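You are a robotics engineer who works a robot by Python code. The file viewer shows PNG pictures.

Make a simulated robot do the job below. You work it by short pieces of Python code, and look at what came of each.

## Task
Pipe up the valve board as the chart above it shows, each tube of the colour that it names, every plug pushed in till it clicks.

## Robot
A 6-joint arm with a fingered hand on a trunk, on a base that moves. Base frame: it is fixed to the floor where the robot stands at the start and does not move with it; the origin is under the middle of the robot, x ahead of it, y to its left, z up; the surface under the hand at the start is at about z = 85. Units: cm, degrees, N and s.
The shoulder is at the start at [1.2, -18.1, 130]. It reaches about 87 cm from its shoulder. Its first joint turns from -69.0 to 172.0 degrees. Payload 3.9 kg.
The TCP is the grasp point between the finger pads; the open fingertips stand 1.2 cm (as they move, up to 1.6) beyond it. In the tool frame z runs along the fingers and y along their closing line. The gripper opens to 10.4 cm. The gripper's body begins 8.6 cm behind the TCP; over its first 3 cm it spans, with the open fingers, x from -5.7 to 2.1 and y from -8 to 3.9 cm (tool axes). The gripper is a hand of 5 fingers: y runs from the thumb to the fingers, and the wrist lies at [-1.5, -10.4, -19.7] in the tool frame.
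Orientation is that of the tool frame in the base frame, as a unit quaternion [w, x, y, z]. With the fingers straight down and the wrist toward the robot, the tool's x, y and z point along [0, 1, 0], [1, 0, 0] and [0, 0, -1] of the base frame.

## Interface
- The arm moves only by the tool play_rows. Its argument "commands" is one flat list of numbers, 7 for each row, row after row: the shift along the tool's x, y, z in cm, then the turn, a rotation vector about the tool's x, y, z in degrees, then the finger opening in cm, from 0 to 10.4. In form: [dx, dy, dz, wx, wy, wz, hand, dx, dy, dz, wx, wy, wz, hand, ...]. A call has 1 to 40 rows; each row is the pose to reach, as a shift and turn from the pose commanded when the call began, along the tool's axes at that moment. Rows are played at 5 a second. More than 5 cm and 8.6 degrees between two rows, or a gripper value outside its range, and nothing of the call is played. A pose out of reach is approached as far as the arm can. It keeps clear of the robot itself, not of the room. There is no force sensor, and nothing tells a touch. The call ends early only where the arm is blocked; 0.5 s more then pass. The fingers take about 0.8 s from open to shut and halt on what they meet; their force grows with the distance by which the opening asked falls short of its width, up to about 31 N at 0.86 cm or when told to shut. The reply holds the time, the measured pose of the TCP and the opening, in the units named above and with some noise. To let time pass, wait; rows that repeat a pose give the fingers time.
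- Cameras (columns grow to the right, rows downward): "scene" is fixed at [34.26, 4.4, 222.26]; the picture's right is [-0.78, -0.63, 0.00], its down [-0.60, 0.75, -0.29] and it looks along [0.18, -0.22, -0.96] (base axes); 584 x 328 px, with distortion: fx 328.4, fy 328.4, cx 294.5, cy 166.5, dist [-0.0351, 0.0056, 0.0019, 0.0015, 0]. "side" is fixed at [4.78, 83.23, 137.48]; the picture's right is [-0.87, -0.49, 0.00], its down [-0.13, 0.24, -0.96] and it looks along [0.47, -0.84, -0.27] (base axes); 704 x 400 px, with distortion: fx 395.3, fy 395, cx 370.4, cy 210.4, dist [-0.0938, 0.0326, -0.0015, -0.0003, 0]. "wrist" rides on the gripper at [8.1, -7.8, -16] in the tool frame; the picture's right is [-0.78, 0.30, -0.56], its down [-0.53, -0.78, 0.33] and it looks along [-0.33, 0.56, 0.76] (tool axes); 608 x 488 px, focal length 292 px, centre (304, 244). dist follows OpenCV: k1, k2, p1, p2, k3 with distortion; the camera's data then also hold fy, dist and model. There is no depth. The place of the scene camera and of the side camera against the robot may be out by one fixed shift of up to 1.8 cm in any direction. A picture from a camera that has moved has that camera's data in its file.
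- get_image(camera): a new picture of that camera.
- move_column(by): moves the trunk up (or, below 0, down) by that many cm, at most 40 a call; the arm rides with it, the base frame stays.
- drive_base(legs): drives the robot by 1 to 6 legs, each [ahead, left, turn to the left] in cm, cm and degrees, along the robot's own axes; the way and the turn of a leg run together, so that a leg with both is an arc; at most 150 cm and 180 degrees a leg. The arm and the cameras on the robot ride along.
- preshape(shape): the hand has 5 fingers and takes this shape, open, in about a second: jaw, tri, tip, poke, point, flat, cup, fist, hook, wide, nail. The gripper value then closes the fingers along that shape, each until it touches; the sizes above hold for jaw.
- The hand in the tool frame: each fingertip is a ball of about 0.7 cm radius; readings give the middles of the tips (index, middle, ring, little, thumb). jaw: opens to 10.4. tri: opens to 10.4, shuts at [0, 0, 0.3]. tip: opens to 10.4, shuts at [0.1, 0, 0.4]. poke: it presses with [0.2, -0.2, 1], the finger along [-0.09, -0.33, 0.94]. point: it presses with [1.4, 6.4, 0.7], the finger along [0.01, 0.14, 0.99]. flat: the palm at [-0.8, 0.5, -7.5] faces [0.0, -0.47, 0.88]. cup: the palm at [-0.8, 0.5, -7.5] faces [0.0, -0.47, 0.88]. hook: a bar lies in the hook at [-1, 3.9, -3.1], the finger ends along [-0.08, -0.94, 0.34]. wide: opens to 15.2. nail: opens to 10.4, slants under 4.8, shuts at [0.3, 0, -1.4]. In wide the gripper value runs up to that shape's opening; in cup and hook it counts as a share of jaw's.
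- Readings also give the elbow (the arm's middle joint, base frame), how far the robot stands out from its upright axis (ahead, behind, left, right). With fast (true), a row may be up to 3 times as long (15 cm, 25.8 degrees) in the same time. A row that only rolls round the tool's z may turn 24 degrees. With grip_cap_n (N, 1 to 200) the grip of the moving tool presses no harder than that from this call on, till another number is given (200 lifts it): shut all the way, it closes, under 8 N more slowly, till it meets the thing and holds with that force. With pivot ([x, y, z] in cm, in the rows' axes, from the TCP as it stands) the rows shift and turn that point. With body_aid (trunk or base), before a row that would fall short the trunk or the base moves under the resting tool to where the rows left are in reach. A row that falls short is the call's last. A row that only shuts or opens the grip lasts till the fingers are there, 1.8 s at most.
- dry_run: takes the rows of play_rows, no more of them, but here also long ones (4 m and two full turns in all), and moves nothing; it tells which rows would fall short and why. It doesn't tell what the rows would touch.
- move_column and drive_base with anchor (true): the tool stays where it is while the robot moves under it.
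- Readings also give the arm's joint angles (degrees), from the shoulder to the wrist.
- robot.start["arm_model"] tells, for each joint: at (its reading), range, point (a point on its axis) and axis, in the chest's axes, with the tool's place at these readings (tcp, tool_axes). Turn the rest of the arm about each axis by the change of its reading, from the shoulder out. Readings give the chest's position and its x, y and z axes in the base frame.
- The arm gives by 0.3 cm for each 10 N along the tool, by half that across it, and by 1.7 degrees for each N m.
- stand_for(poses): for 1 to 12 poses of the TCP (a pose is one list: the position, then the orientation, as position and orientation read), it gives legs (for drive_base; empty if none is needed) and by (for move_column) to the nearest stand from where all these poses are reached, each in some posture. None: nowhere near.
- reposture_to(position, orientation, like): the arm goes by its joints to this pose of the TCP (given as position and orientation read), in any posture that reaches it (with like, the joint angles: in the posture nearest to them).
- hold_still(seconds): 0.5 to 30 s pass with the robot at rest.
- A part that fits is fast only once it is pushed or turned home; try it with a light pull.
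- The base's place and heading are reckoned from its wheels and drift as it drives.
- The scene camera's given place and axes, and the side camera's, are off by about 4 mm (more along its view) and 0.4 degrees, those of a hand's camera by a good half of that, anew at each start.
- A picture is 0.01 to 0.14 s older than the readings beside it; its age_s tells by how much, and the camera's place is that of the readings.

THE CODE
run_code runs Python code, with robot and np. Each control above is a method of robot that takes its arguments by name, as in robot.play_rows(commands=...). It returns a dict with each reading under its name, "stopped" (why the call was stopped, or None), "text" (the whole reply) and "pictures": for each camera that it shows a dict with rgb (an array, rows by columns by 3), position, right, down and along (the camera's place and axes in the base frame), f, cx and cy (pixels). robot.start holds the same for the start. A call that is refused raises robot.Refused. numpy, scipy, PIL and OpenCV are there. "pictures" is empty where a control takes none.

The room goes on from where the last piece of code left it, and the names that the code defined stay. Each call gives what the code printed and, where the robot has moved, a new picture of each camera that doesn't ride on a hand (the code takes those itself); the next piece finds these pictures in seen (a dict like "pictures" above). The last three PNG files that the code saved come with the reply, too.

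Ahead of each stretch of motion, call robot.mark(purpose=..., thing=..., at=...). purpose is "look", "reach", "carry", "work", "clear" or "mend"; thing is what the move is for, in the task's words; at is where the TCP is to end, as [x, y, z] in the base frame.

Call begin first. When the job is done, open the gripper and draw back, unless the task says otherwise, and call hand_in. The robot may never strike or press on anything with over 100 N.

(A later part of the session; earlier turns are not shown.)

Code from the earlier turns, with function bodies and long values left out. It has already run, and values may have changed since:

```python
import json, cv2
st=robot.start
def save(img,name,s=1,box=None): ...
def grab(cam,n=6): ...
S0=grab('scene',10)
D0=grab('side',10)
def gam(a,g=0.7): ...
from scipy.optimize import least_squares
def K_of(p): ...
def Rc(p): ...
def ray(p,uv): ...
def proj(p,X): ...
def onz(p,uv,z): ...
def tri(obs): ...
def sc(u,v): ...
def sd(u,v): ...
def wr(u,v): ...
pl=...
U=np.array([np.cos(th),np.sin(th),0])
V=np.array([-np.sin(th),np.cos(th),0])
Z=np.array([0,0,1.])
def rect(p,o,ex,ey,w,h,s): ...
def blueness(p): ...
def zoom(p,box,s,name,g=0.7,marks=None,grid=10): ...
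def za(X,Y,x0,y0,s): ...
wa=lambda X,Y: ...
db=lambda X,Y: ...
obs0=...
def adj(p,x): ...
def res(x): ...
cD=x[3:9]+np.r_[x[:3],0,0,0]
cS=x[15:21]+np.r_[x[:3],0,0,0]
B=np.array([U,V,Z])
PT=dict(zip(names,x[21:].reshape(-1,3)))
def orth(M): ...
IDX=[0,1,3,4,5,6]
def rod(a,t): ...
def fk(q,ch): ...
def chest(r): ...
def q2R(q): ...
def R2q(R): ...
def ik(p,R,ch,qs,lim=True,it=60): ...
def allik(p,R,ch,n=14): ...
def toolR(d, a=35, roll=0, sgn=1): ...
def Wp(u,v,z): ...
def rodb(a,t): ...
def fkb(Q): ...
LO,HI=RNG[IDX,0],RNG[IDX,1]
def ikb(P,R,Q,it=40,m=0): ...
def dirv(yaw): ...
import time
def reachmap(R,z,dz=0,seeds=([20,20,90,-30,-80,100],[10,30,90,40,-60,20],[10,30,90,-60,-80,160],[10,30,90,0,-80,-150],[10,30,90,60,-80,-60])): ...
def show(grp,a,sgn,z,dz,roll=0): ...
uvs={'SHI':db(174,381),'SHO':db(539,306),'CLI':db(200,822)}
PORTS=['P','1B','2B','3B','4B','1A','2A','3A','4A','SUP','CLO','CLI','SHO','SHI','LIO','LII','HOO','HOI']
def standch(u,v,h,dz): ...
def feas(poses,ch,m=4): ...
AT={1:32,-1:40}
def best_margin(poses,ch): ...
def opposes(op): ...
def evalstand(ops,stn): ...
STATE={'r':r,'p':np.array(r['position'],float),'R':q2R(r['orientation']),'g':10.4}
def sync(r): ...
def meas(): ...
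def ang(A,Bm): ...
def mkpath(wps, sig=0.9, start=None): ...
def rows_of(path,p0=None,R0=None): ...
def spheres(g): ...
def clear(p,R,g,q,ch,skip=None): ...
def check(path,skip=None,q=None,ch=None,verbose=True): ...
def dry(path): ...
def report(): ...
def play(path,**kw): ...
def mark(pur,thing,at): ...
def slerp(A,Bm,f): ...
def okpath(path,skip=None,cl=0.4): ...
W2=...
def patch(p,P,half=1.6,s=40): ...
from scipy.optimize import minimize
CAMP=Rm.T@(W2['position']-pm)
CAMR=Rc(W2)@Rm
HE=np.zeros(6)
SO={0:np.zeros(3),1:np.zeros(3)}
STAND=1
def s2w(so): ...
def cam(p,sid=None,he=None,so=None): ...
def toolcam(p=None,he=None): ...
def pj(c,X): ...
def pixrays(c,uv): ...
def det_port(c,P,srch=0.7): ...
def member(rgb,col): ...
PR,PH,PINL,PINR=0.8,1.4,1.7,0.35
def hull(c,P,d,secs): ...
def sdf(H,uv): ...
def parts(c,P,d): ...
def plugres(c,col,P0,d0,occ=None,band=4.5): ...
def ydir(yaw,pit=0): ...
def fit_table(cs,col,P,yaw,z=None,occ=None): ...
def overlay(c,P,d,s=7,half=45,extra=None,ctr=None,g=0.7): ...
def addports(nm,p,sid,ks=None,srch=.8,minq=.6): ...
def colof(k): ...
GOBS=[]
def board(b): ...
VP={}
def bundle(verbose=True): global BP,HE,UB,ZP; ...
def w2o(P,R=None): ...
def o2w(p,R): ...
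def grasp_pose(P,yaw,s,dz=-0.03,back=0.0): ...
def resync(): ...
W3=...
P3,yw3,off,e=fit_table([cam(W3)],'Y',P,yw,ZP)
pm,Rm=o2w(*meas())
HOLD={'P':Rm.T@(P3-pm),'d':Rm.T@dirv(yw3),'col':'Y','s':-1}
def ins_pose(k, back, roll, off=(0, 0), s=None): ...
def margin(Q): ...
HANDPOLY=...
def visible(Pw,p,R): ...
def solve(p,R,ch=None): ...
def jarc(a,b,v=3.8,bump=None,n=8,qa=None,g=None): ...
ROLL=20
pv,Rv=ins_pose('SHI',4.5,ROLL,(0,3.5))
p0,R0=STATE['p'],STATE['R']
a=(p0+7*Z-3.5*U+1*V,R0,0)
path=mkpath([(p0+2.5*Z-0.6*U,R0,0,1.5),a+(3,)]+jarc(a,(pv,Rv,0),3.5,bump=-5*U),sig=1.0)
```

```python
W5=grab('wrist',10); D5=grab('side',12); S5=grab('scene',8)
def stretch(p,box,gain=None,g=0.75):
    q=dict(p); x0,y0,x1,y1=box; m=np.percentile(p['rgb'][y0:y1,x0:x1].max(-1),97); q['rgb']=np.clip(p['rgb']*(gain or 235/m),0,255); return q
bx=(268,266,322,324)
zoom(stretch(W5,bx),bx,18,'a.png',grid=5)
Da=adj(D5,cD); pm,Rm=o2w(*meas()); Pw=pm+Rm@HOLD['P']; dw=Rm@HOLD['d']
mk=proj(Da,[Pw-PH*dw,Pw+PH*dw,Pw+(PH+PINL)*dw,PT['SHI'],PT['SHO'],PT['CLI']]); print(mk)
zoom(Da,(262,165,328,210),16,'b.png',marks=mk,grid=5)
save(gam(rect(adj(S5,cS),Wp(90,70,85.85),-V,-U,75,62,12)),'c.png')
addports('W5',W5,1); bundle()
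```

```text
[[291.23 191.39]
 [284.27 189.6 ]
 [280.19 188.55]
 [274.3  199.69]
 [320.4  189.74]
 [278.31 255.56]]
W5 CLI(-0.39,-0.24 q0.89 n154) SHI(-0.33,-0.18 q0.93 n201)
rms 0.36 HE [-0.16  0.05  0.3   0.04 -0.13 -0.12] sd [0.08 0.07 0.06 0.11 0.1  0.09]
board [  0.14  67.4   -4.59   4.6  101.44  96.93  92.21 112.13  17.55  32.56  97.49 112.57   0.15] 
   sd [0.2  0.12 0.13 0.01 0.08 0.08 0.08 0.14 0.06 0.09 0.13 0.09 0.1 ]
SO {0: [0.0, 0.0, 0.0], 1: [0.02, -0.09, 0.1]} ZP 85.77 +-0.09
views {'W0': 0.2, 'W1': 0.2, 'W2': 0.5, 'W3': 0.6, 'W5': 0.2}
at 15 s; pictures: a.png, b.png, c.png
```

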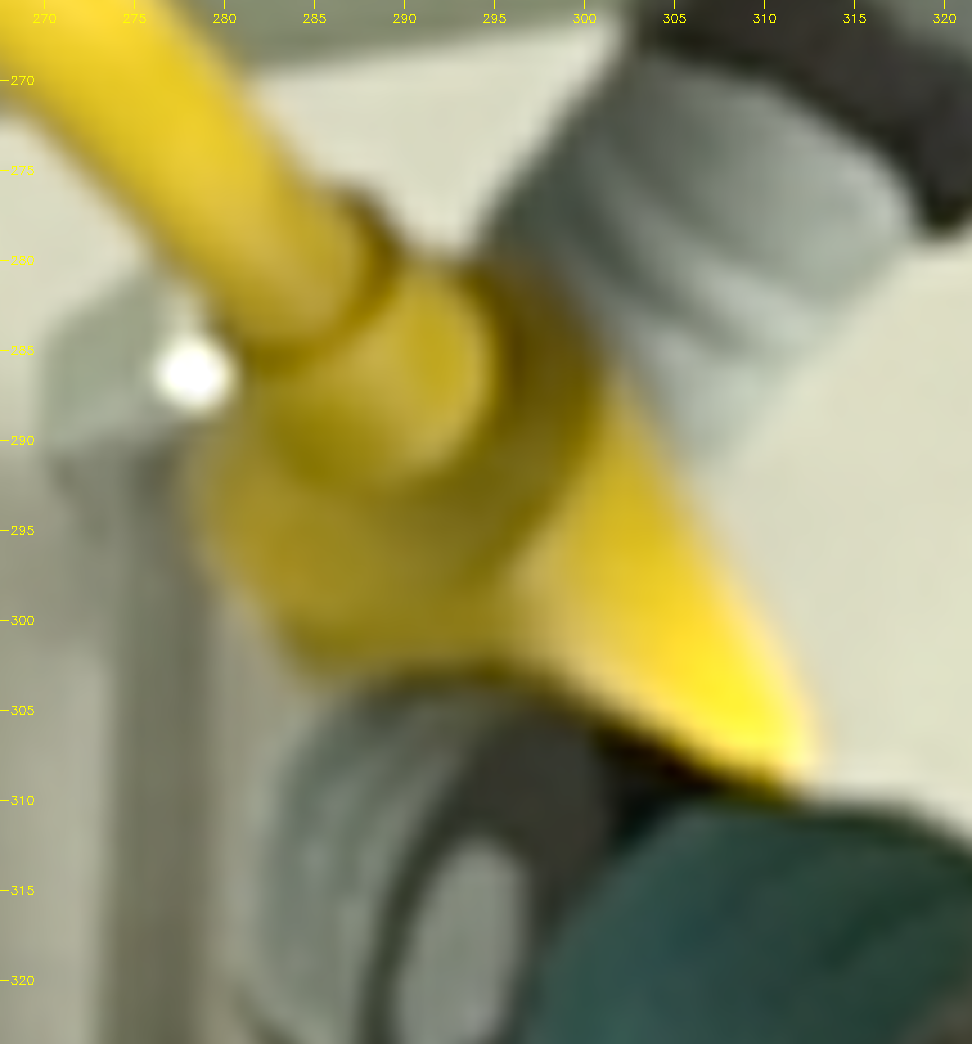

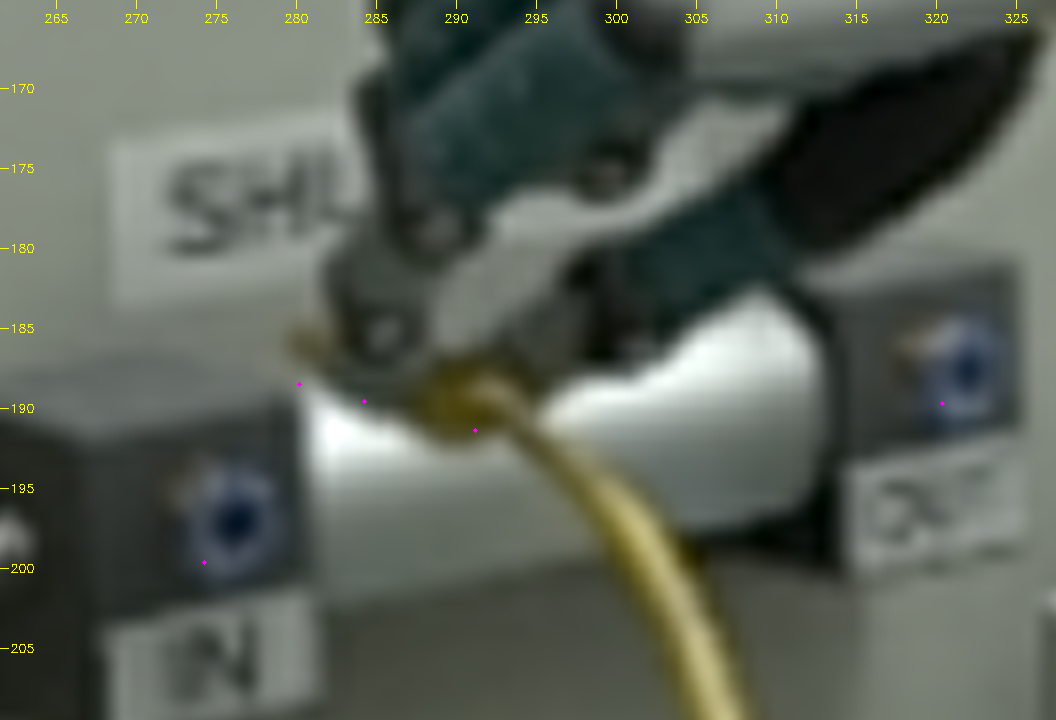

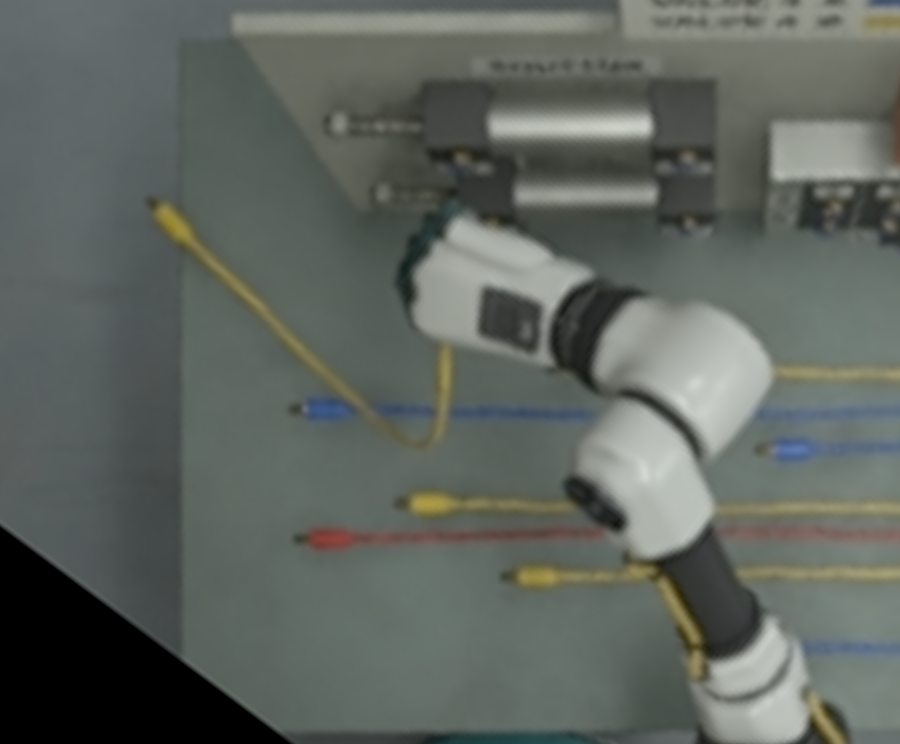

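```python
from scipy.ndimage import map_coordinates,gaussian_filter
DIM=dict(R=.77,H=1.4,rr=.45,rl=.9,tr=.33,pr=.35,pl=1.7)
def grads(rgb):
    I=np.sqrt(np.asarray(rgb,float)+4)*16; return np.stack([gaussian_filter(I,(.6,.6,0),order=(0,1,0)),gaussian_filter(I,(.6,.6,0),order=(1,0,0))],-1)
def curves(c,P,d,D=None):
    D=D or DIM; R,H=D['R'],D['H']; e=c['position']-P; ax=e@d; rad=e-ax*d; L=np.linalg.norm(rad); e1=rad/L; e2=np.cross(d,e1); pts=[];tan=[];lab=[]
    def arc(s,r,a0,a1,n,l):
        a=np.radians(np.linspace(a0,a1,n))[:,None]; pts.append(P+s*d+r*(np.cos(a)*e1+np.sin(a)*e2)); tan.append(-np.sin(a)*e1+np.cos(a)*e2); lab.extend([l]*n)
    def line(s0,s1,r,n,l):
        for sg in (1,-1):
            cs=r/L; pts.append(P+np.linspace(s0,s1,n)[:,None]*d+r*(cs*e1+sg*np.sqrt(1-cs*cs)*e2)); tan.append(np.tile(d,(n,1))); lab.extend([l]*n)
    line(-H+.1,H-.1,R,22,0); arc(H,R,-80,80,16,1); arc(-H,R,-80,80,16,2); arc(-H,R,95,125,3,3); arc(-H,R,-125,-95,3,3)
    line(-H-D['rl']+.05,-H-.1,D['rr'],5,4); arc(-H,D['rr'],-80,80,9,5); arc(-H-D['rl'],(D['tr']+D['rr'])/2 if ax>-8 else D['tr'],-70,70,7,6)
    line(H+.15,H+D['pl']-.3,D['pr'],12,7); arc(H+D['pl']-.05,.15,-60,60,3,8)
    X=np.vstack(pts); T=np.vstack(tan); uv=pj(c,X); t=pj(c,X+.01*T)-uv; t/=np.linalg.norm(t,axis=1)[:,None]+1e-9
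    return uv,np.c_[-t[:,1],t[:,0]],np.array(lab)
THUMB=np.array([(282,312),(286,304.5),(293,301.5),(301,304),(312,308.5),(322,309),(335,300),(345,345),(290,345),(281,325)],np.float32)
def edge_mask(c,P,d,thumb=None):
    uv,n,lab=curves(c,P,d); Hs=parts(c,P,d); k=np.ones(len(uv),bool); ax=(c['position']-P)@d
    if ax<-PH-1: k&=~((lab>=7)&(sdf(Hs[0],uv)<1.2)); k&=~((lab==3)&(sdf(Hs[1],uv)<1))
    else: k&=(lab!=3)
    if thumb is not None: k&=np.array([cv2.pointPolygonTest(thumb,(float(a),float(b)),True)<-1.2 for a,b in uv])
    return k
def edge_score(Gr,c,P,d,k,D=None,sat=14):
    uv,n,lab=curves(c,P,d,D); uv=uv[k]; n=n[k]; x0,y0,G=Gr
    g=np.stack([map_coordinates(G[i],[uv[:,1]-y0,uv[:,0]-x0],order=1,mode='nearest') for i in range(6)],1).reshape(-1,3,2)
    m=np.sqrt((np.einsum('ncj,nj->nc',g,n)**2).mean(1)); return np.log1p(m/sat*2).sum()
def gradwin(c,P,h=60):
    m=pj(c,P)[0].astype(int); x0,y0=max(m[0]-h,0),max(m[1]-h,0); G=grads(c['rgb'][y0:m[1]+h,x0:m[0]+h]); G=G.reshape(*G.shape[:2],6); s=4
    Gu=cv2.resize(G.astype(np.float32),None,fx=s,fy=s,interpolation=cv2.INTER_CUBIC); return x0,y0,Gu
def edge_score(Gr,c,P,d,k,D=None,sat=14):
    uv,n,lab=curves(c,P,d,D); uv=uv[k]; n=n[k]; x0,y0,G=Gr
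    xy=((uv-[x0,y0]+.5)*4-.5); xy[:,0]=np.clip(xy[:,0],0,G.shape[1]-1.01); xy[:,1]=np.clip(xy[:,1],0,G.shape[0]-1.01); i=xy.astype(int); f=xy-i; fx,fy=f[:,:1],f[:,1:]
    g=(G[i[:,1],i[:,0]]*(1-fx)*(1-fy)+G[i[:,1],i[:,0]+1]*fx*(1-fy)+G[i[:,1]+1,i[:,0]]*(1-fx)*fy+G[i[:,1]+1,i[:,0]+1]*fx*fy).reshape(-1,3,2)
    m=np.sqrt((np.einsum('ncj,nj->nc',g,n)**2).mean(1)); return np.log1p(m/sat*2).sum()
def drawfit(c,P,d,k,s=12,half=30,box=None):
    m=pj(c,P)[0]; bx=box or (int(m[0]-half),int(m[1]-half),int(m[0]+half),int(m[1]+half)); return zoom(stretch(c,bx),bx,s,None,grid=10,marks=curves(c,P,d)[0][k])
cs=[cam(W2,he=HE+VP['W2']),cam(W3,he=HE+VP['W3'])]; Pq=PT['Y1R']; Grs=[gradwin(c,Pq) for c in cs]; ks=[edge_mask(c,Pq,dirv(-94)) for c in cs]
keys=list(DIM)
def f(y):
    D=dict(zip(keys,y[6:])); return -sum(edge_score(G,c,np.r_[y[3*i:3*i+2],Pq[2]],dirv(y[3*i+2]*30),k,D) for i,(G,c,k) in enumerate(zip(Grs,cs,ks)))
y=np.r_[Pq[:2],-94/30,Pq[:2],-94/30,[DIM[k] for k in keys]]
for i in range(3): y=minimize(f,y,method='Nelder-Mead',options=dict(initial_simplex=np.vstack([y,y+.04*np.eye(len(y))]),maxfev=1500,xatol=1e-3,fatol=1e-3)).x
print(y[2]*30,y[5]*30,dict(zip(keys,np.round(y[6:],3).tolist())))
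Dold=dict(DIM); DIM.update(dict(zip(keys,y[6:])))
save(np.hstack([drawfit(c,np.r_[y[3*i:3*i+2],Pq[2]],dirv(y[3*i+2]*30),ks[i]) for i,c in enumerate(cs)]),'a.png')
# side camera against the refined ports
def refit_fixed():
    global cD
    def F(e): c=adj(D0,e); return np.r_[np.concatenate([(proj(c,PT[k])[0]-(obs0[k][0] if k in obs0 else uvs[k]))/.25 for k in PORTS]),np.concatenate([(proj(c,PT[k])[0]-pl[k][1])/.5 for k in ['Y2L','B2L','B3L','Y1L','Y2R','B1R','Y3R','RR','Y4R']]),e[:3]/1.2,e[3:]/.35]
    s=least_squares(F,cD,loss='soft_l1'); cD=s.x; print('side',cD,np.sqrt(np.mean(s.fun**2)))
    global cS
    def F(e): c=adj(S0,e); return np.r_[np.concatenate([(proj(c,PT[k])[0]-pl[k][0])/.4 for k in ['Y2L','B2L','B3L','Y1L','Y2R','B1R','Y3R','RR','Y4R','Y1R']]),(e[:3]-cD[:3])/.6,e[3:]/.35]
    s=least_squares(F,cS,loss='soft_l1'); cS=s.x; print('scene',cS,np.sqrt(np.mean(s.fun**2)))
refit_fixed()
```

```text
-94.2035943825176 -93.79506889101839 {'R': 0.744, 'H': 1.344, 'rr': 0.386, 'rl': 0.922, 'tr': 0.354, 'pr': 0.376, 'pl': 1.647}
side [-0.18  0.4  -0.94 -0.11  0.18 -0.34] 1.0327987213468648
scene [-0.34  0.16 -1.11 -0.15  0.19 -0.12] 0.41504824745435687
at 15 s; pictures: a.png
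```

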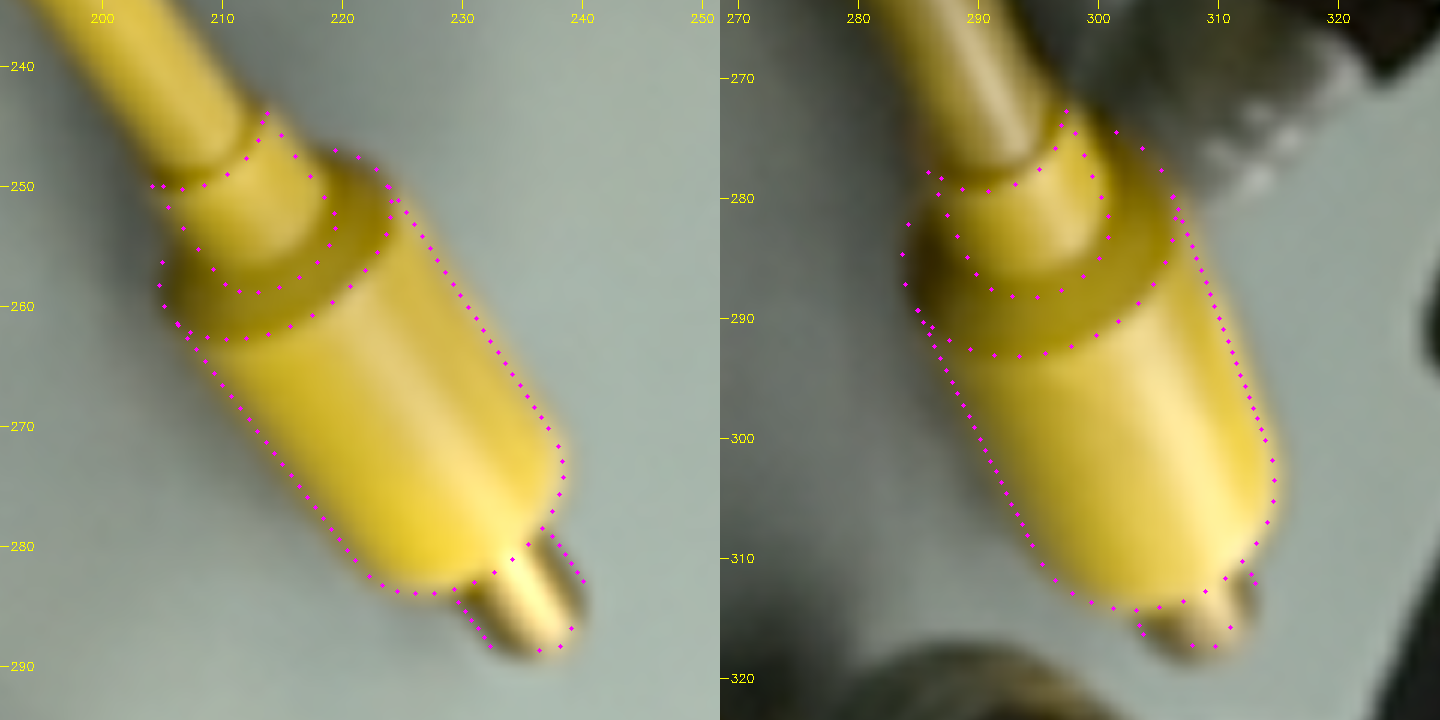

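```python
DIM=dict(R=.748,H=1.345,rr=.41,rl=.92,tr=.34,pr=.36,pl=1.68,rb=.17); PR=.75; PH=1.37
def curves(c,P,d,D=None):
    D=D or DIM; R,H=D['R'],D['H']; e=c['position']-P; ax=e@d; rad=e-ax*d; L=np.linalg.norm(rad); e1=rad/L; e2=np.array([d[1]*e1[2]-d[2]*e1[1],d[2]*e1[0]-d[0]*e1[2],d[0]*e1[1]-d[1]*e1[0]]); pts=[];tan=[];lab=[]
    def arc(s,r,a0,a1,n,l):
        a=np.radians(np.linspace(a0,a1,n))[:,None]; pts.append(P+s*d+r*(np.cos(a)*e1+np.sin(a)*e2)); tan.append(-np.sin(a)*e1+np.cos(a)*e2); lab.extend([l]*n)
    def line(s0,s1,r,n,l):
        for sg in (1,-1):
            cs=r/L; pts.append(P+np.linspace(s0,s1,n)[:,None]*d+r*(cs*e1+sg*np.sqrt(1-cs*cs)*e2)); tan.append(np.tile(d,(n,1))); lab.extend([l]*n)
    line(-H+.1,H-.1,R,22,0); arc(H,R,-80,80,16,1); arc(-H,R,-80,80,16,2); arc(-H,R,95,125,3,3); arc(-H,R,-125,-95,3,3)
    line(-H-D['rl']+.05,-H-.25,D['rr'],5,4); arc(-H-D['rb'],D['rr'],-80,80,9,5); arc(-H-D['rl'],D['tr'],-70,70,7,6)
    line(H+.15,H+D['pl']-.3,D['pr'],12,7); arc(H+D['pl']-.05,.15,-60,60,3,8)
    X=np.vstack(pts); T=np.vstack(tan); uv=pj(c,X); t=pj(c,X+.01*T)-uv; t/=np.linalg.norm(t,axis=1)[:,None]+1e-9
    return uv,np.c_[-t[:,1],t[:,0]],np.array(lab)
def hdir(s,pit,yaw):
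    a=np.radians(AT[s]+pit); d=np.array([s*np.cos(a),0,np.sin(a)])*np.cos(np.radians(yaw)); d[1]=np.sin(np.radians(yaw)); return d
def hangles(s,d): return np.degrees(np.arctan2(d[2],s*d[0]))-AT[s],np.degrees(np.arcsin(d[1]))
def fit_hand(W,thumb='auto',starts=None,verbose=True,ysig=.04):
    c=toolcam(W); s=HOLD['s']; ft=np.array(STATE['r']['fingertips']); ym=(ft[0,1]+ft[4,1])/2; Gr=gradwin(c,HOLD['P']); pit0,yaw0=hangles(s,HOLD['d'])
    if isinstance(thumb,str): thumb=THUMB+(pj(c,ft[4])[0]-pj(c,np.array([-0.02,-1.06,0.12]))[0]).astype(np.float32)
    def pose(y):
        d=hdir(s,y[3]*20,y[4]*20); return y[:3],d
    out=[]
    for dp,dy in starts or [(0,0),(-7,0),(-14,0),(7,0),(0,6),(0,-6),(-7,6),(-7,-6)]:
        y=np.r_[HOLD['P'][0],ym,HOLD['P'][2],(pit0+dp)/20,(yaw0+dy)/20]
        for it in range(2):
            k=edge_mask(c,*pose(y),thumb)
            def f(y):
                P,d=pose(y); P=P; yc=P[1]+((ft[0]+ft[4])/2-P)@d*d[1]
                return -edge_score(Gr,c,P,d,k)/k.sum()*80+.5*((yc-ym)/ysig)**2*.3
            o=minimize(f,y,method='Nelder-Mead',options=dict(initial_simplex=np.vstack([y,y+(.12 if it==0 else .04)*np.eye(5)]),maxfev=260,xatol=3e-3,fatol=5e-3)); y=o.x
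        out.append((o.fun,y,k))
    out.sort(key=lambda a:a[0]); fun,y,k=out[0]; P,d=pose(y)
    if verbose:
        for o in out[:3]: print('  fit %.1f'%o[0],o[1][:3],'pitch %.1f yaw %.1f'%tuple(o[1][3:]*20),'tip',pose(o[1])[0]+3.05*pose(o[1])[1])
    HOLD.update(P=P,d=d); return drawfit(c,P,d,k,11,32)
def sideview(D,k=None,half=(24,18),s=18):
    Da=adj(D,cD); pm,Rm=o2w(*meas()); Pw=pm+Rm@HOLD['P']; dw=Rm@HOLD['d']; mk=proj(Da,[Pw-PH*dw,Pw+PH*dw,Pw+(PH+PINL)*dw]+([PT[k]] if k else [])); m=mk[1]
    return zoom(Da,(m[0]-half[0],m[1]-half[1],int(m[0]-half[0])+2*half[0],int(m[1]-half[1])+2*half[1]),s,None,marks=mk,grid=5)
def hcat(ims):
    h=max(i.shape[0] for i in ims); return np.hstack([np.pad(i,((0,h-i.shape[0]),(0,4),(0,0))) for i in ims])
t=time.time(); im=fit_hand(W5); print(time.time()-t); save(hcat([im,sideview(D5,'SHI')]),'a.png')
```

```text
fit -70.9 [-0.07  0.03  0.69] pitch -2.3 yaw -0.6 tip [-2.48 -0.    2.55]
  fit -70.8 [-0.04  0.04  0.67] pitch -1.8 yaw -0.1 tip [-2.44  0.03  2.56]
  fit -70.8 [-0.05  0.04  0.68] pitch -1.8 yaw -0.1 tip [-2.44  0.04  2.56]
2.045905828475952
at 15 s; pictures: a.png
```

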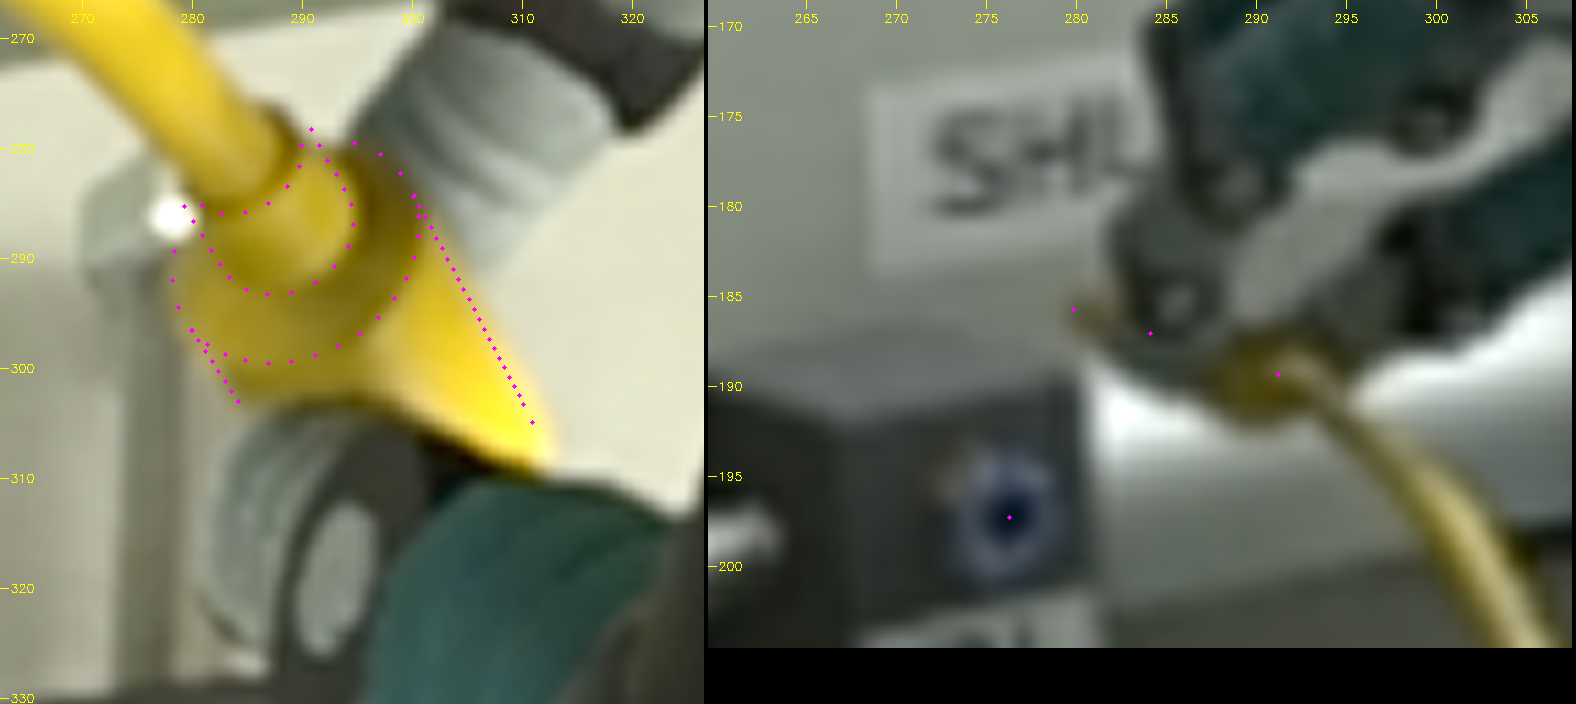

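```python
def tipstate(k):
    pm,Rm=o2w(*meas()); Pw=pm+Rm@HOLD['P']; dw=Rm@HOLD['d']; Vb=np.cross(Z,UB); M=np.array([UB,Vb,Z]); tip=M@(Pw+(PH+PINL)*dw-PT[k]); dd=M@dw
    print('tip rel port (in,left,up)',tip,'gap face-mouth %.2f'%(-(Pw+PH*dw-PT[k])@UB),'dir yaw %.1f pitch %.1f'%(np.degrees(dd[1]),np.degrees(dd[2]))); return tip
resync(); pv,Rv=ins_pose('SHI',PINL+0.7,ROLL)
path=mkpath([(pv-0.8*U+0.3*Z,Rv,0,1.8),(pv,Rv,0,1)],sig=0.7)
if okpath(path,'SHI'):
    play(path); W6=grab('wrist',8); D6=grab('side',10); addports('W6',W6,1,['CLI','SHO','CLO'])
    im=fit_hand(W6,starts=[(0,0),(-4,0),(0,4)]); tipstate('SHI'); save(hcat([im,sideview(D6,'SHI')]),'a.png')
```

```text
rows 6 ikerr 0.01 margin 30 maxdq 2 clear (3.9, 'itip', 'sh', 5) q [33, 27, 107, 66, -76, -62]
t 16.7 uvz [ 63.26  27.99 112.93] err [ 0.17  0.13 -0.09] rot 0.3 grip 1.47 tips [0.06, 1.16, 0.18] [-0.02, -1.06, 0.12] q [33.0, 25.8, 0.0, 107.6, 65.0, -76.6, -61.5] stopped None
W6 CLI(0.21,0.00 q0.91 n160)
  fit -70.5 [-0.13 -0.01  0.6 ] pitch -5.3 yaw -1.3 tip [-2.63 -0.08  2.34]
  fit -70.5 [-0.13 -0.01  0.6 ] pitch -5.3 yaw -1.3 tip [-2.63 -0.08  2.33]
  fit -70.5 [-0.12 -0.01  0.59] pitch -5.2 yaw -1.2 tip [-2.62 -0.07  2.33]
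tip rel port (in,left,up) [-0.54 -0.02  0.14] gap face-mouth 2.24 dir yaw -1.5 pitch 2.7
at 17 s; pictures: scene, side, a.png
```

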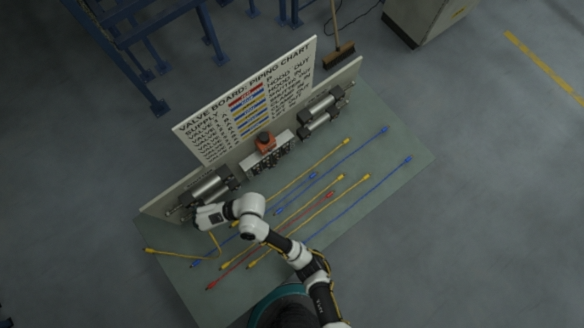

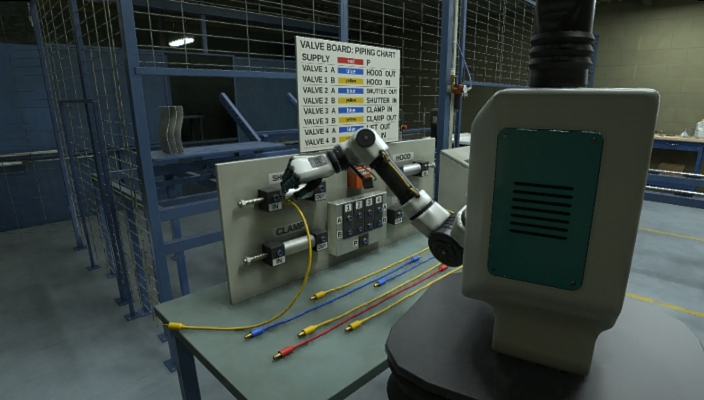

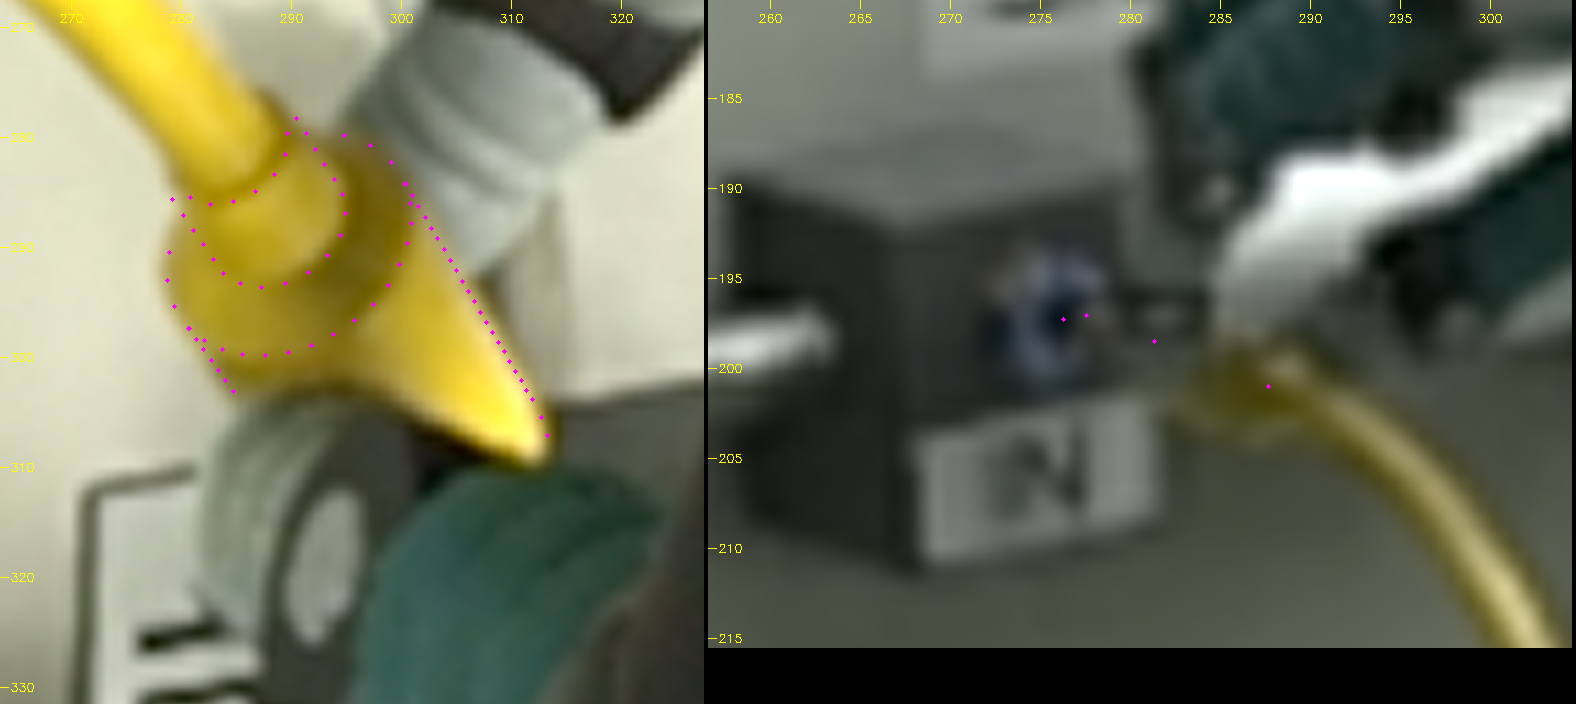

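```python
p_s,R_s=np.array(st['position']),q2R(st['orientation']); w=st['pictures']['wrist']; print('start mount',R_s.T@(w['position']-p_s),CAMP)
CP0=R_s.T@(w['position']-p_s); CR0=Rc(w)@R_s; print(ang(CR0.T,CAMR.T))
def tcp_of(W,CP=None,CR=None):
    R=Rc(W).T@(CAMR if CR is None else CR); return W['position']-R@(CAMP if CP is None else CP),R
pm,Rm=meas(); a,b=tcp_of(W6,CP0,CR0); print('pic-reply',B@(a-pm),ang(b,Rm))
for i in range(3):
    w=robot.get_image(camera='wrist'); w=w['pictures']['wrist']; print(B@w['position'],w['along'],w['age_s'])
print(B@W6['position'])
bundle(); print({k:np.round(v,2).tolist() for k,v in VP.items()})
save(gam(W6['rgb']),'a.png',1.5)
```

```text
start mount [  7.86  -7.72 -15.97] [  8.01  -7.84 -16.02]
0.07989172300939296
pic-reply [-0.14  0.   -0.14] 0.12543735048653595
[ 47.24  17.81 117.34] [ 0.86  0.48 -0.18] 0.044
[ 47.24  17.81 117.34] [ 0.86  0.48 -0.18] 0.044
[ 47.24  17.81 117.34] [ 0.86  0.48 -0.18] 0.044
[ 47.24  17.81 117.34]
rms 0.40 HE [-0.17  0.06  0.25  0.01 -0.11 -0.1 ] sd [0.08 0.07 0.05 0.11 0.1  0.09]
board [  0.18  67.36  -4.55   4.61 101.45  96.94  92.22 112.14  17.55  32.57  97.51 112.59   0.15] 
   sd [0.2  0.11 0.13 0.01 0.08 0.08 0.08 0.14 0.06 0.09 0.13 0.09 0.1 ]
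SO {0: [0.0, 0.0, 0.0], 1: [0.01, -0.08, 0.1]} ZP 85.78 +-0.09
views {'W0': 0.2, 'W1': 0.2, 'W2': 0.5, 'W3': 0.6, 'W5': 0.7, 'W6': 0.6}
{'W0': [0.0, -0.0, -0.0, -0.01, -0.01, -0.0], 'W1': [-0.0, 0.01, 0.01, 0.01, -0.01, 0.05], 'W2': [-0.01, 0.03, 0.02, 0.04, 0.05, -0.09], 'W3': [0.01, -0.03, -0.02, -0.02, -0.03, 0.02], 'W5': [0.01, -0.03, 0.02, -0.12, -0.07, -0.04], 'W6': [-0.0, 0.03, -0.01, 0.1, 0.03, 0.04]}
at 17 s; pictures: a.png
```

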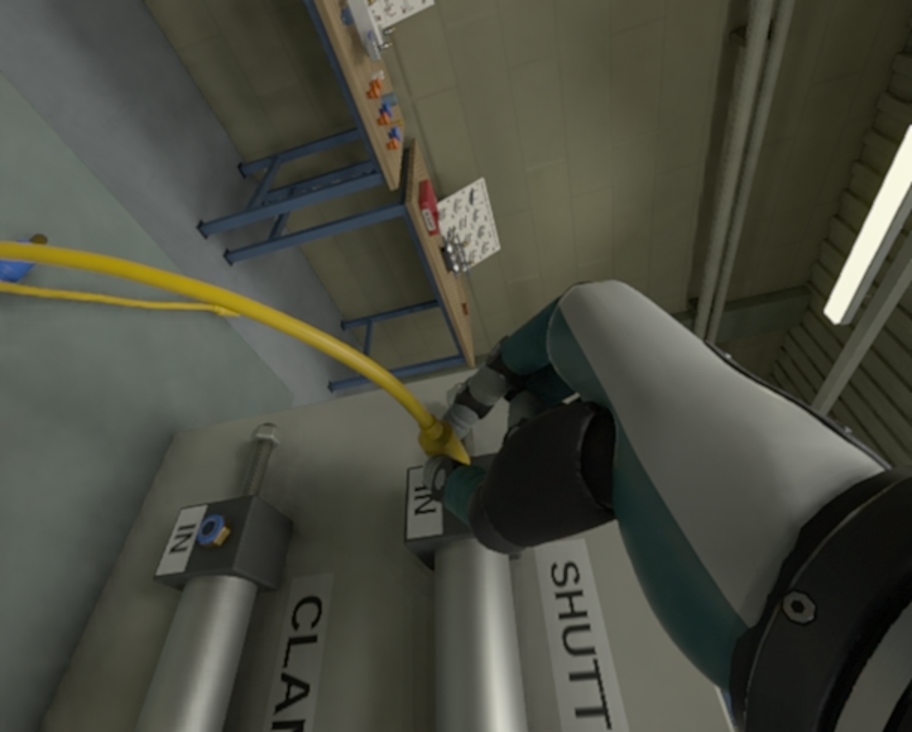

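```python
def look(n=4):
    W=grab('wrist',n); STATE['W']=W; return W
def meas(): return tcp_of(STATE['W'])
STATE['W']=W6
def resync(): STATE['p'],STATE['R']=meas()
def handmask(W):
    m=np.ones((488,608),np.uint8)*255; cv2.fillPoly(m,[np.array([(608,285),(410,182),(372,188),(336,216),(296,255),(268,262),(274,330),(295,349),(312,358),(338,384),(404,358),(421,418),(486,468),(486,488),(608,488)],np.int32)],0)
    m[cv2.dilate((member(W['rgb'],HOLD['col'])>.6).astype(np.uint8),np.ones((5,5)))>0]=0; return m
def planeimg(W,sid,P,half,s,dep):
    c=cam(W,sid); Vb=np.cross(Z,UB); o=P+dep*UB+half*Vb+half*Z; im=rect(c,o,-Vb,-Z,2*half,2*half,s); c2=dict(c); c2['rgb']=np.repeat(handmask(W)[...,None],3,2)
    return im,rect(c2,o,-Vb,-Z,2*half,2*half,s)[...,0]>250
def register(Wa,Wb,k,half=3.6,dep=0.8,s=25,show=None,sa=None):
    A,ma=planeimg(Wa,sa,PT[k],half,s,dep); Bm,mb=planeimg(Wb,None,PT[k],half,s,dep)
    def feat(I):
        g=np.log(I.mean(2)+15); return gaussian_filter(g,1.5)-gaussian_filter(g,6)
    fa,fb=feat(A),feat(Bm); ma=cv2.erode(ma.astype(np.uint8),np.ones((9,9)))>0; mb=cv2.erode(mb.astype(np.uint8),np.ones((9,9)))>0
    def sc_(d):
        M=np.float32([[1,0,d[0]],[0,1,d[1]]]); w=cv2.warpAffine(fa.astype(np.float32),M,fa.shape[::-1]); m=(cv2.warpAffine(ma.astype(np.float32),M,fa.shape[::-1])>.99)&mb
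        return -np.corrcoef(w[m],fb[m])[0,1]
    d0=min(((a,b) for a in range(-12,13,2) for b in range(-12,13,2)),key=sc_); o=minimize(sc_,d0,method='Nelder-Mead',options=dict(initial_simplex=np.array(d0)+np.array([[0,0],[1,0],[0,1.]]),xatol=.05))
    if show: save(gam(np.hstack([A*(.4+.6*ma[...,None]),Bm*(.4+.6*mb[...,None])])),show,2.5)
    return np.array([-o.x[0]/s,-o.x[1]/s]),-o.fun
print(register(W5,W6,'SHI',show='a.png'),register(W5,W6,'CLI'))
c5=cam(W5); print('SHI in W5',det_port(c5,PT['SHI'])[1]); tipstate('SHI')
```

```text
(array([ 0.24, -0.05]), np.float64(0.9078234794297689)) (array([0.23, 0.03]), np.float64(0.9626425610861645))
SHI in W5 [-0.09 -0.04]
tip rel port (in,left,up) [-0.48  0.05  0.08] gap face-mouth 2.17 dir yaw -1.5 pitch 2.8
at 17 s; pictures: a.png
```

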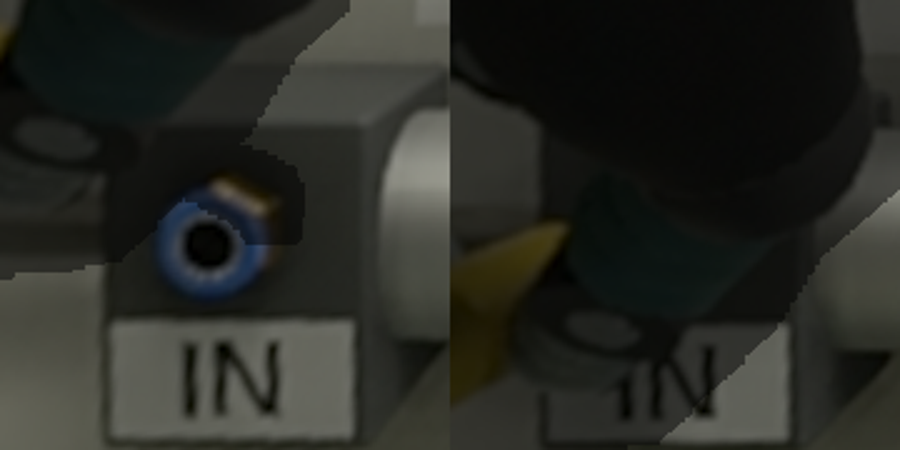

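```python
mark('work','push the plug into SHUTTER IN',ins_pose('SHI',0,ROLL)[0])
def odir(v): return s2w(SO[STAND])[0].T@v
p0,R0=STATE['p'],STATE['R']; c=0.09*V-0.13*Z; ub=odir(UB)
play([(p0+c+0.15*ub,R0,0),(p0+c+0.5*ub,R0,0),(p0+c+0.9*ub,R0,0),(p0+c+1.25*ub,R0,0)])
W7=look(6); D7=grab('side',10); print(register(W5,W7,'SHI'),register(W5,W7,'CLI'))
im=fit_hand(W7,starts=[(0,0),(4,0),(-4,0),(0,4),(0,-4)]); tipstate('SHI'); save(hcat([im,sideview(D7,'SHI')]),'a.png')
```

```text
t 18.0 uvz [ 63.27  28.09 112.88] err [-1.07  0.14 -0.01] rot 0.4 grip 1.46 tips [0.06, 1.16, 0.18] [-0.02, -1.06, 0.12] q [34.7, 24.8, 0.0, 104.4, 64.8, -76.8, -63.5] stopped None
(array([0.05, 0.08]), np.float64(0.8989236941793104)) (array([0.03, 0.15]), np.float64(0.9492770414286489))
  fit -65.4 [-0.12  0.01  0.61] pitch -7.4 yaw 0.2 tip [-2.69  0.02  2.25]
  fit -65.4 [-0.11  0.01  0.6 ] pitch -7.4 yaw 0.2 tip [-2.68  0.02  2.25]
  fit -65.4 [-0.12  0.01  0.61] pitch -7.4 yaw 0.2 tip [-2.69  0.02  2.25]
tip rel port (in,left,up) [ 0.65 -0.05  0.17] gap face-mouth 1.05 dir yaw -0.8 pitch 5.3
at 18 s; pictures: scene, side, a.png
```

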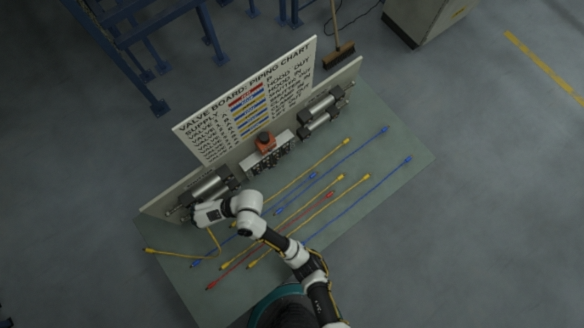

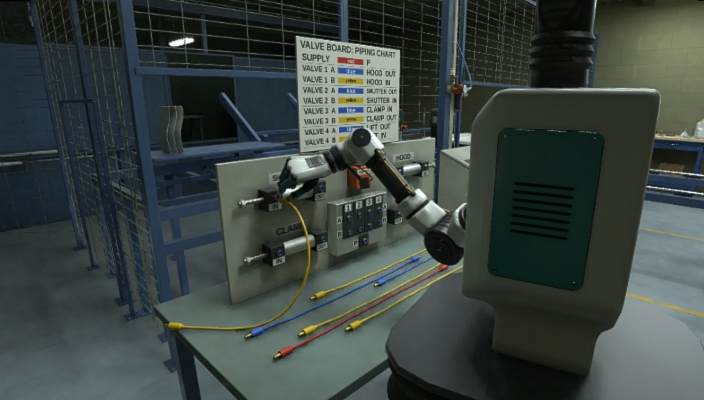

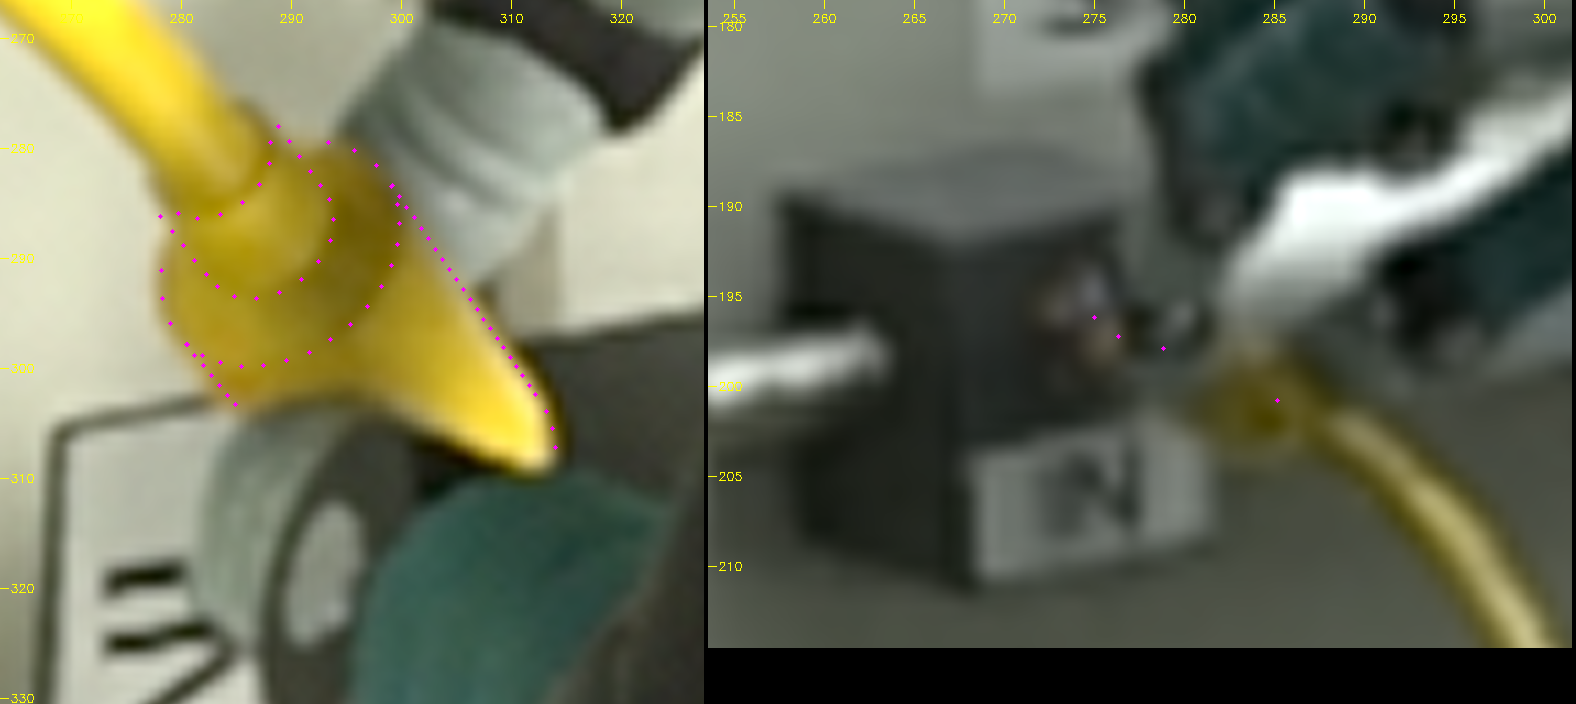

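```python
def report():
    r=STATE['r']; look(6); p,R=meas(); pr=np.array(r['position'])
    print('t',r['clock'],'uvz',B@p,'err',B@(p-STATE['p']),'(reply',B@(pr-STATE['p']),') rot %.1f'%ang(R,STATE['R']),'grip',r['grip_width'],'tips',r['fingertips'][0],r['fingertips'][4],'q',np.round(r['joint angles'])[IDX].astype(int).tolist(),r['stopped'] or '')
p0,R0=STATE['p'],STATE['R']; c=0.18*Z
play([(p0+c*.6+0.3*ub,R0,0),(p0+c+0.65*ub,R0,0),(p0+c+1.0*ub,R0,0),(p0+c+1.3*ub,R0,0),(p0+c+1.55*ub,R0,0)])
W8=STATE['W']; D8=grab('side',10); print(register(W5,W8,'SHI'),register(W5,W8,'CLI'))
im=fit_hand(W8,starts=[(0,0),(4,0),(8,0),(0,4),(0,-4)]); tipstate('SHI'); save(hcat([im,sideview(D8,'SHI')]),'a.png')
```

```text
t 19.3 uvz [ 65.38  27.89 113.13] err [-0.51 -0.06  0.06] (reply [-0.71  0.18  0.19] ) rot 0.5 grip 1.51 tips [0.2, 1.14, 0.17] [0.24, -1.27, 0.21] q [37, 24, 101, 65, -78, -65] 
(array([-0.05,  0.08]), np.float64(0.9372393602558691)) (array([-0.04,  0.1 ]), np.float64(0.9241824007035709))
  fit -63.5 [ 0.17 -0.09  0.44] pitch -6.4 yaw -3.1 tip [-2.37 -0.25  2.12]
  fit -63.5 [ 0.17 -0.09  0.43] pitch -6.5 yaw -3.4 tip [-2.37 -0.27  2.11]
  fit -62.8 [ 0.22 -0.07  0.4 ] pitch -3.4 yaw -0.2 tip [-2.22 -0.08  2.22]
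tip rel port (in,left,up) [ 1.29 -0.32  0.25] gap face-mouth 0.40 dir yaw -3.4 pitch 2.9
at 19 s; pictures: scene, side, a.png
```

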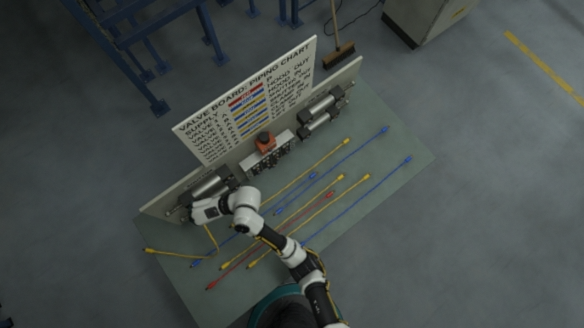

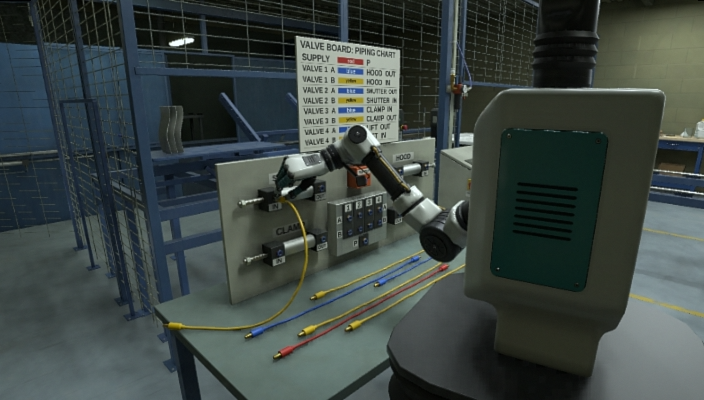

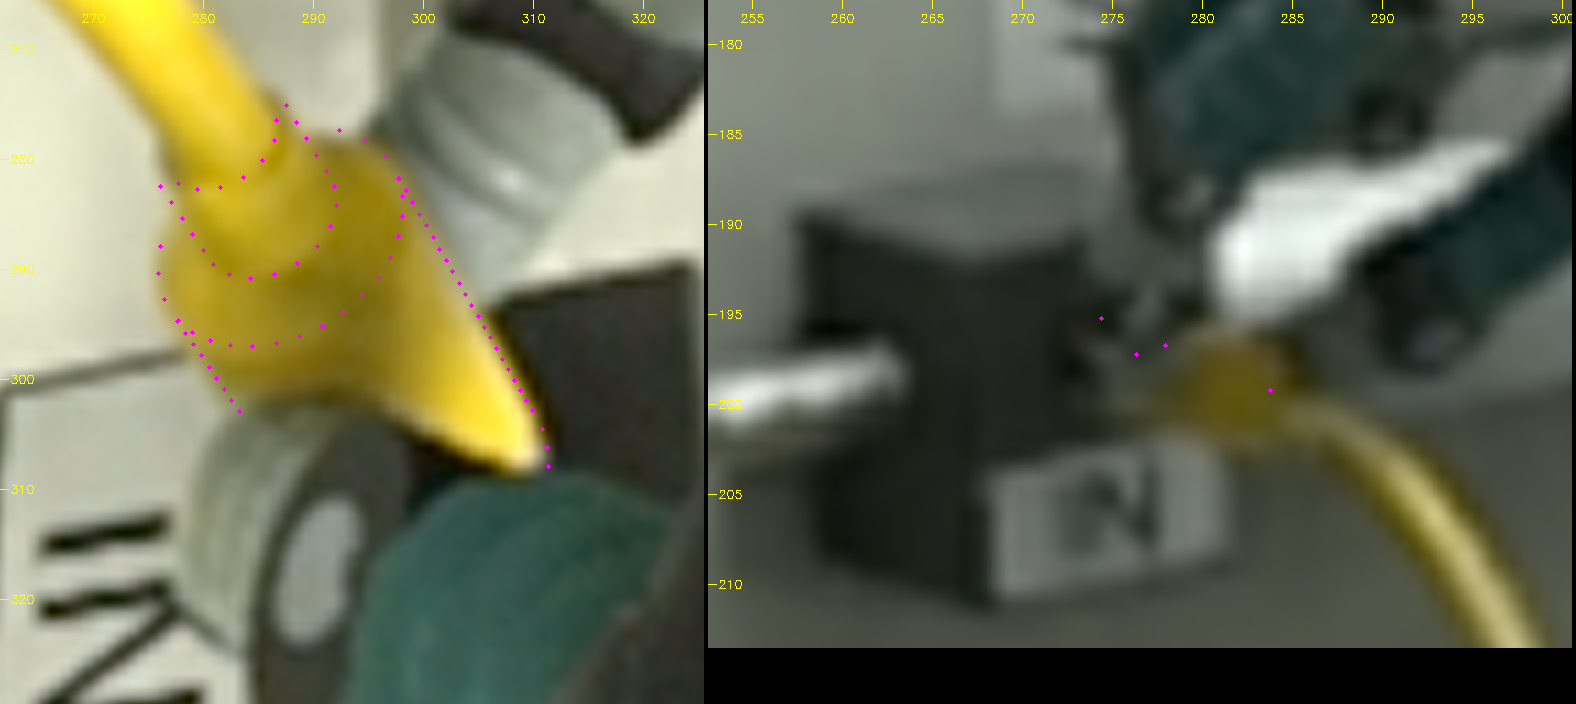

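```python
def plugpos(k):
    pm,Rm=o2w(*meas()); return np.array([UB,np.cross(Z,UB),Z])@(pm+Rm@HOLD['P']-PT[k])
print('pressed',plugpos('SHI'))
p0,R0=STATE['p'],STATE['R']
play([(p0-0.4*ub,R0,0),(p0-0.8*ub,R0,0),(p0-1.15*ub,R0,0)])
W9=STATE['W']; D9=grab('side',10); print(register(W5,W9,'SHI'),register(W5,W9,'CLI'))
im=fit_hand(W9,starts=[(0,0),(4,0),(8,0),(0,4),(0,-4)]); tipstate('SHI'); print('pulled',plugpos('SHI')); save(hcat([im,sideview(D9,'SHI')]),'a.png')
```

```text
pressed [-1.77 -0.14  0.1 ]
t 20.5 uvz [ 65.02  27.94 113.04] err [ 0.27 -0.01 -0.03] (reply [ 0.32 -0.02 -0.02] ) rot 0.1 grip 1.47 tips [0.08, 1.07, 0.23] [0.03, -1.11, 0.12] q [36, 24, 103, 64, -78, -64] 
(array([0.08, 0.07]), np.float64(0.9247328556737532)) (array([0.09, 0.02]), np.float64(0.9360956916938238))
  fit -67.9 [-0.05 -0.06  0.52] pitch -5.1 yaw -0.1 tip [-2.55 -0.06  2.27]
  fit -67.1 [-0.1  -0.06  0.56] pitch -6.0 yaw -1.1 tip [-2.63 -0.12  2.26]
  fit -67.1 [-0.09 -0.06  0.55] pitch -6.0 yaw -1.1 tip [-2.62 -0.12  2.26]
tip rel port (in,left,up) [ 1.16 -0.1   0.23] gap face-mouth 0.54 dir yaw -0.4 pitch 2.9
pulled [-1.9  -0.08  0.08]
at 21 s; pictures: scene, side, a.png
```

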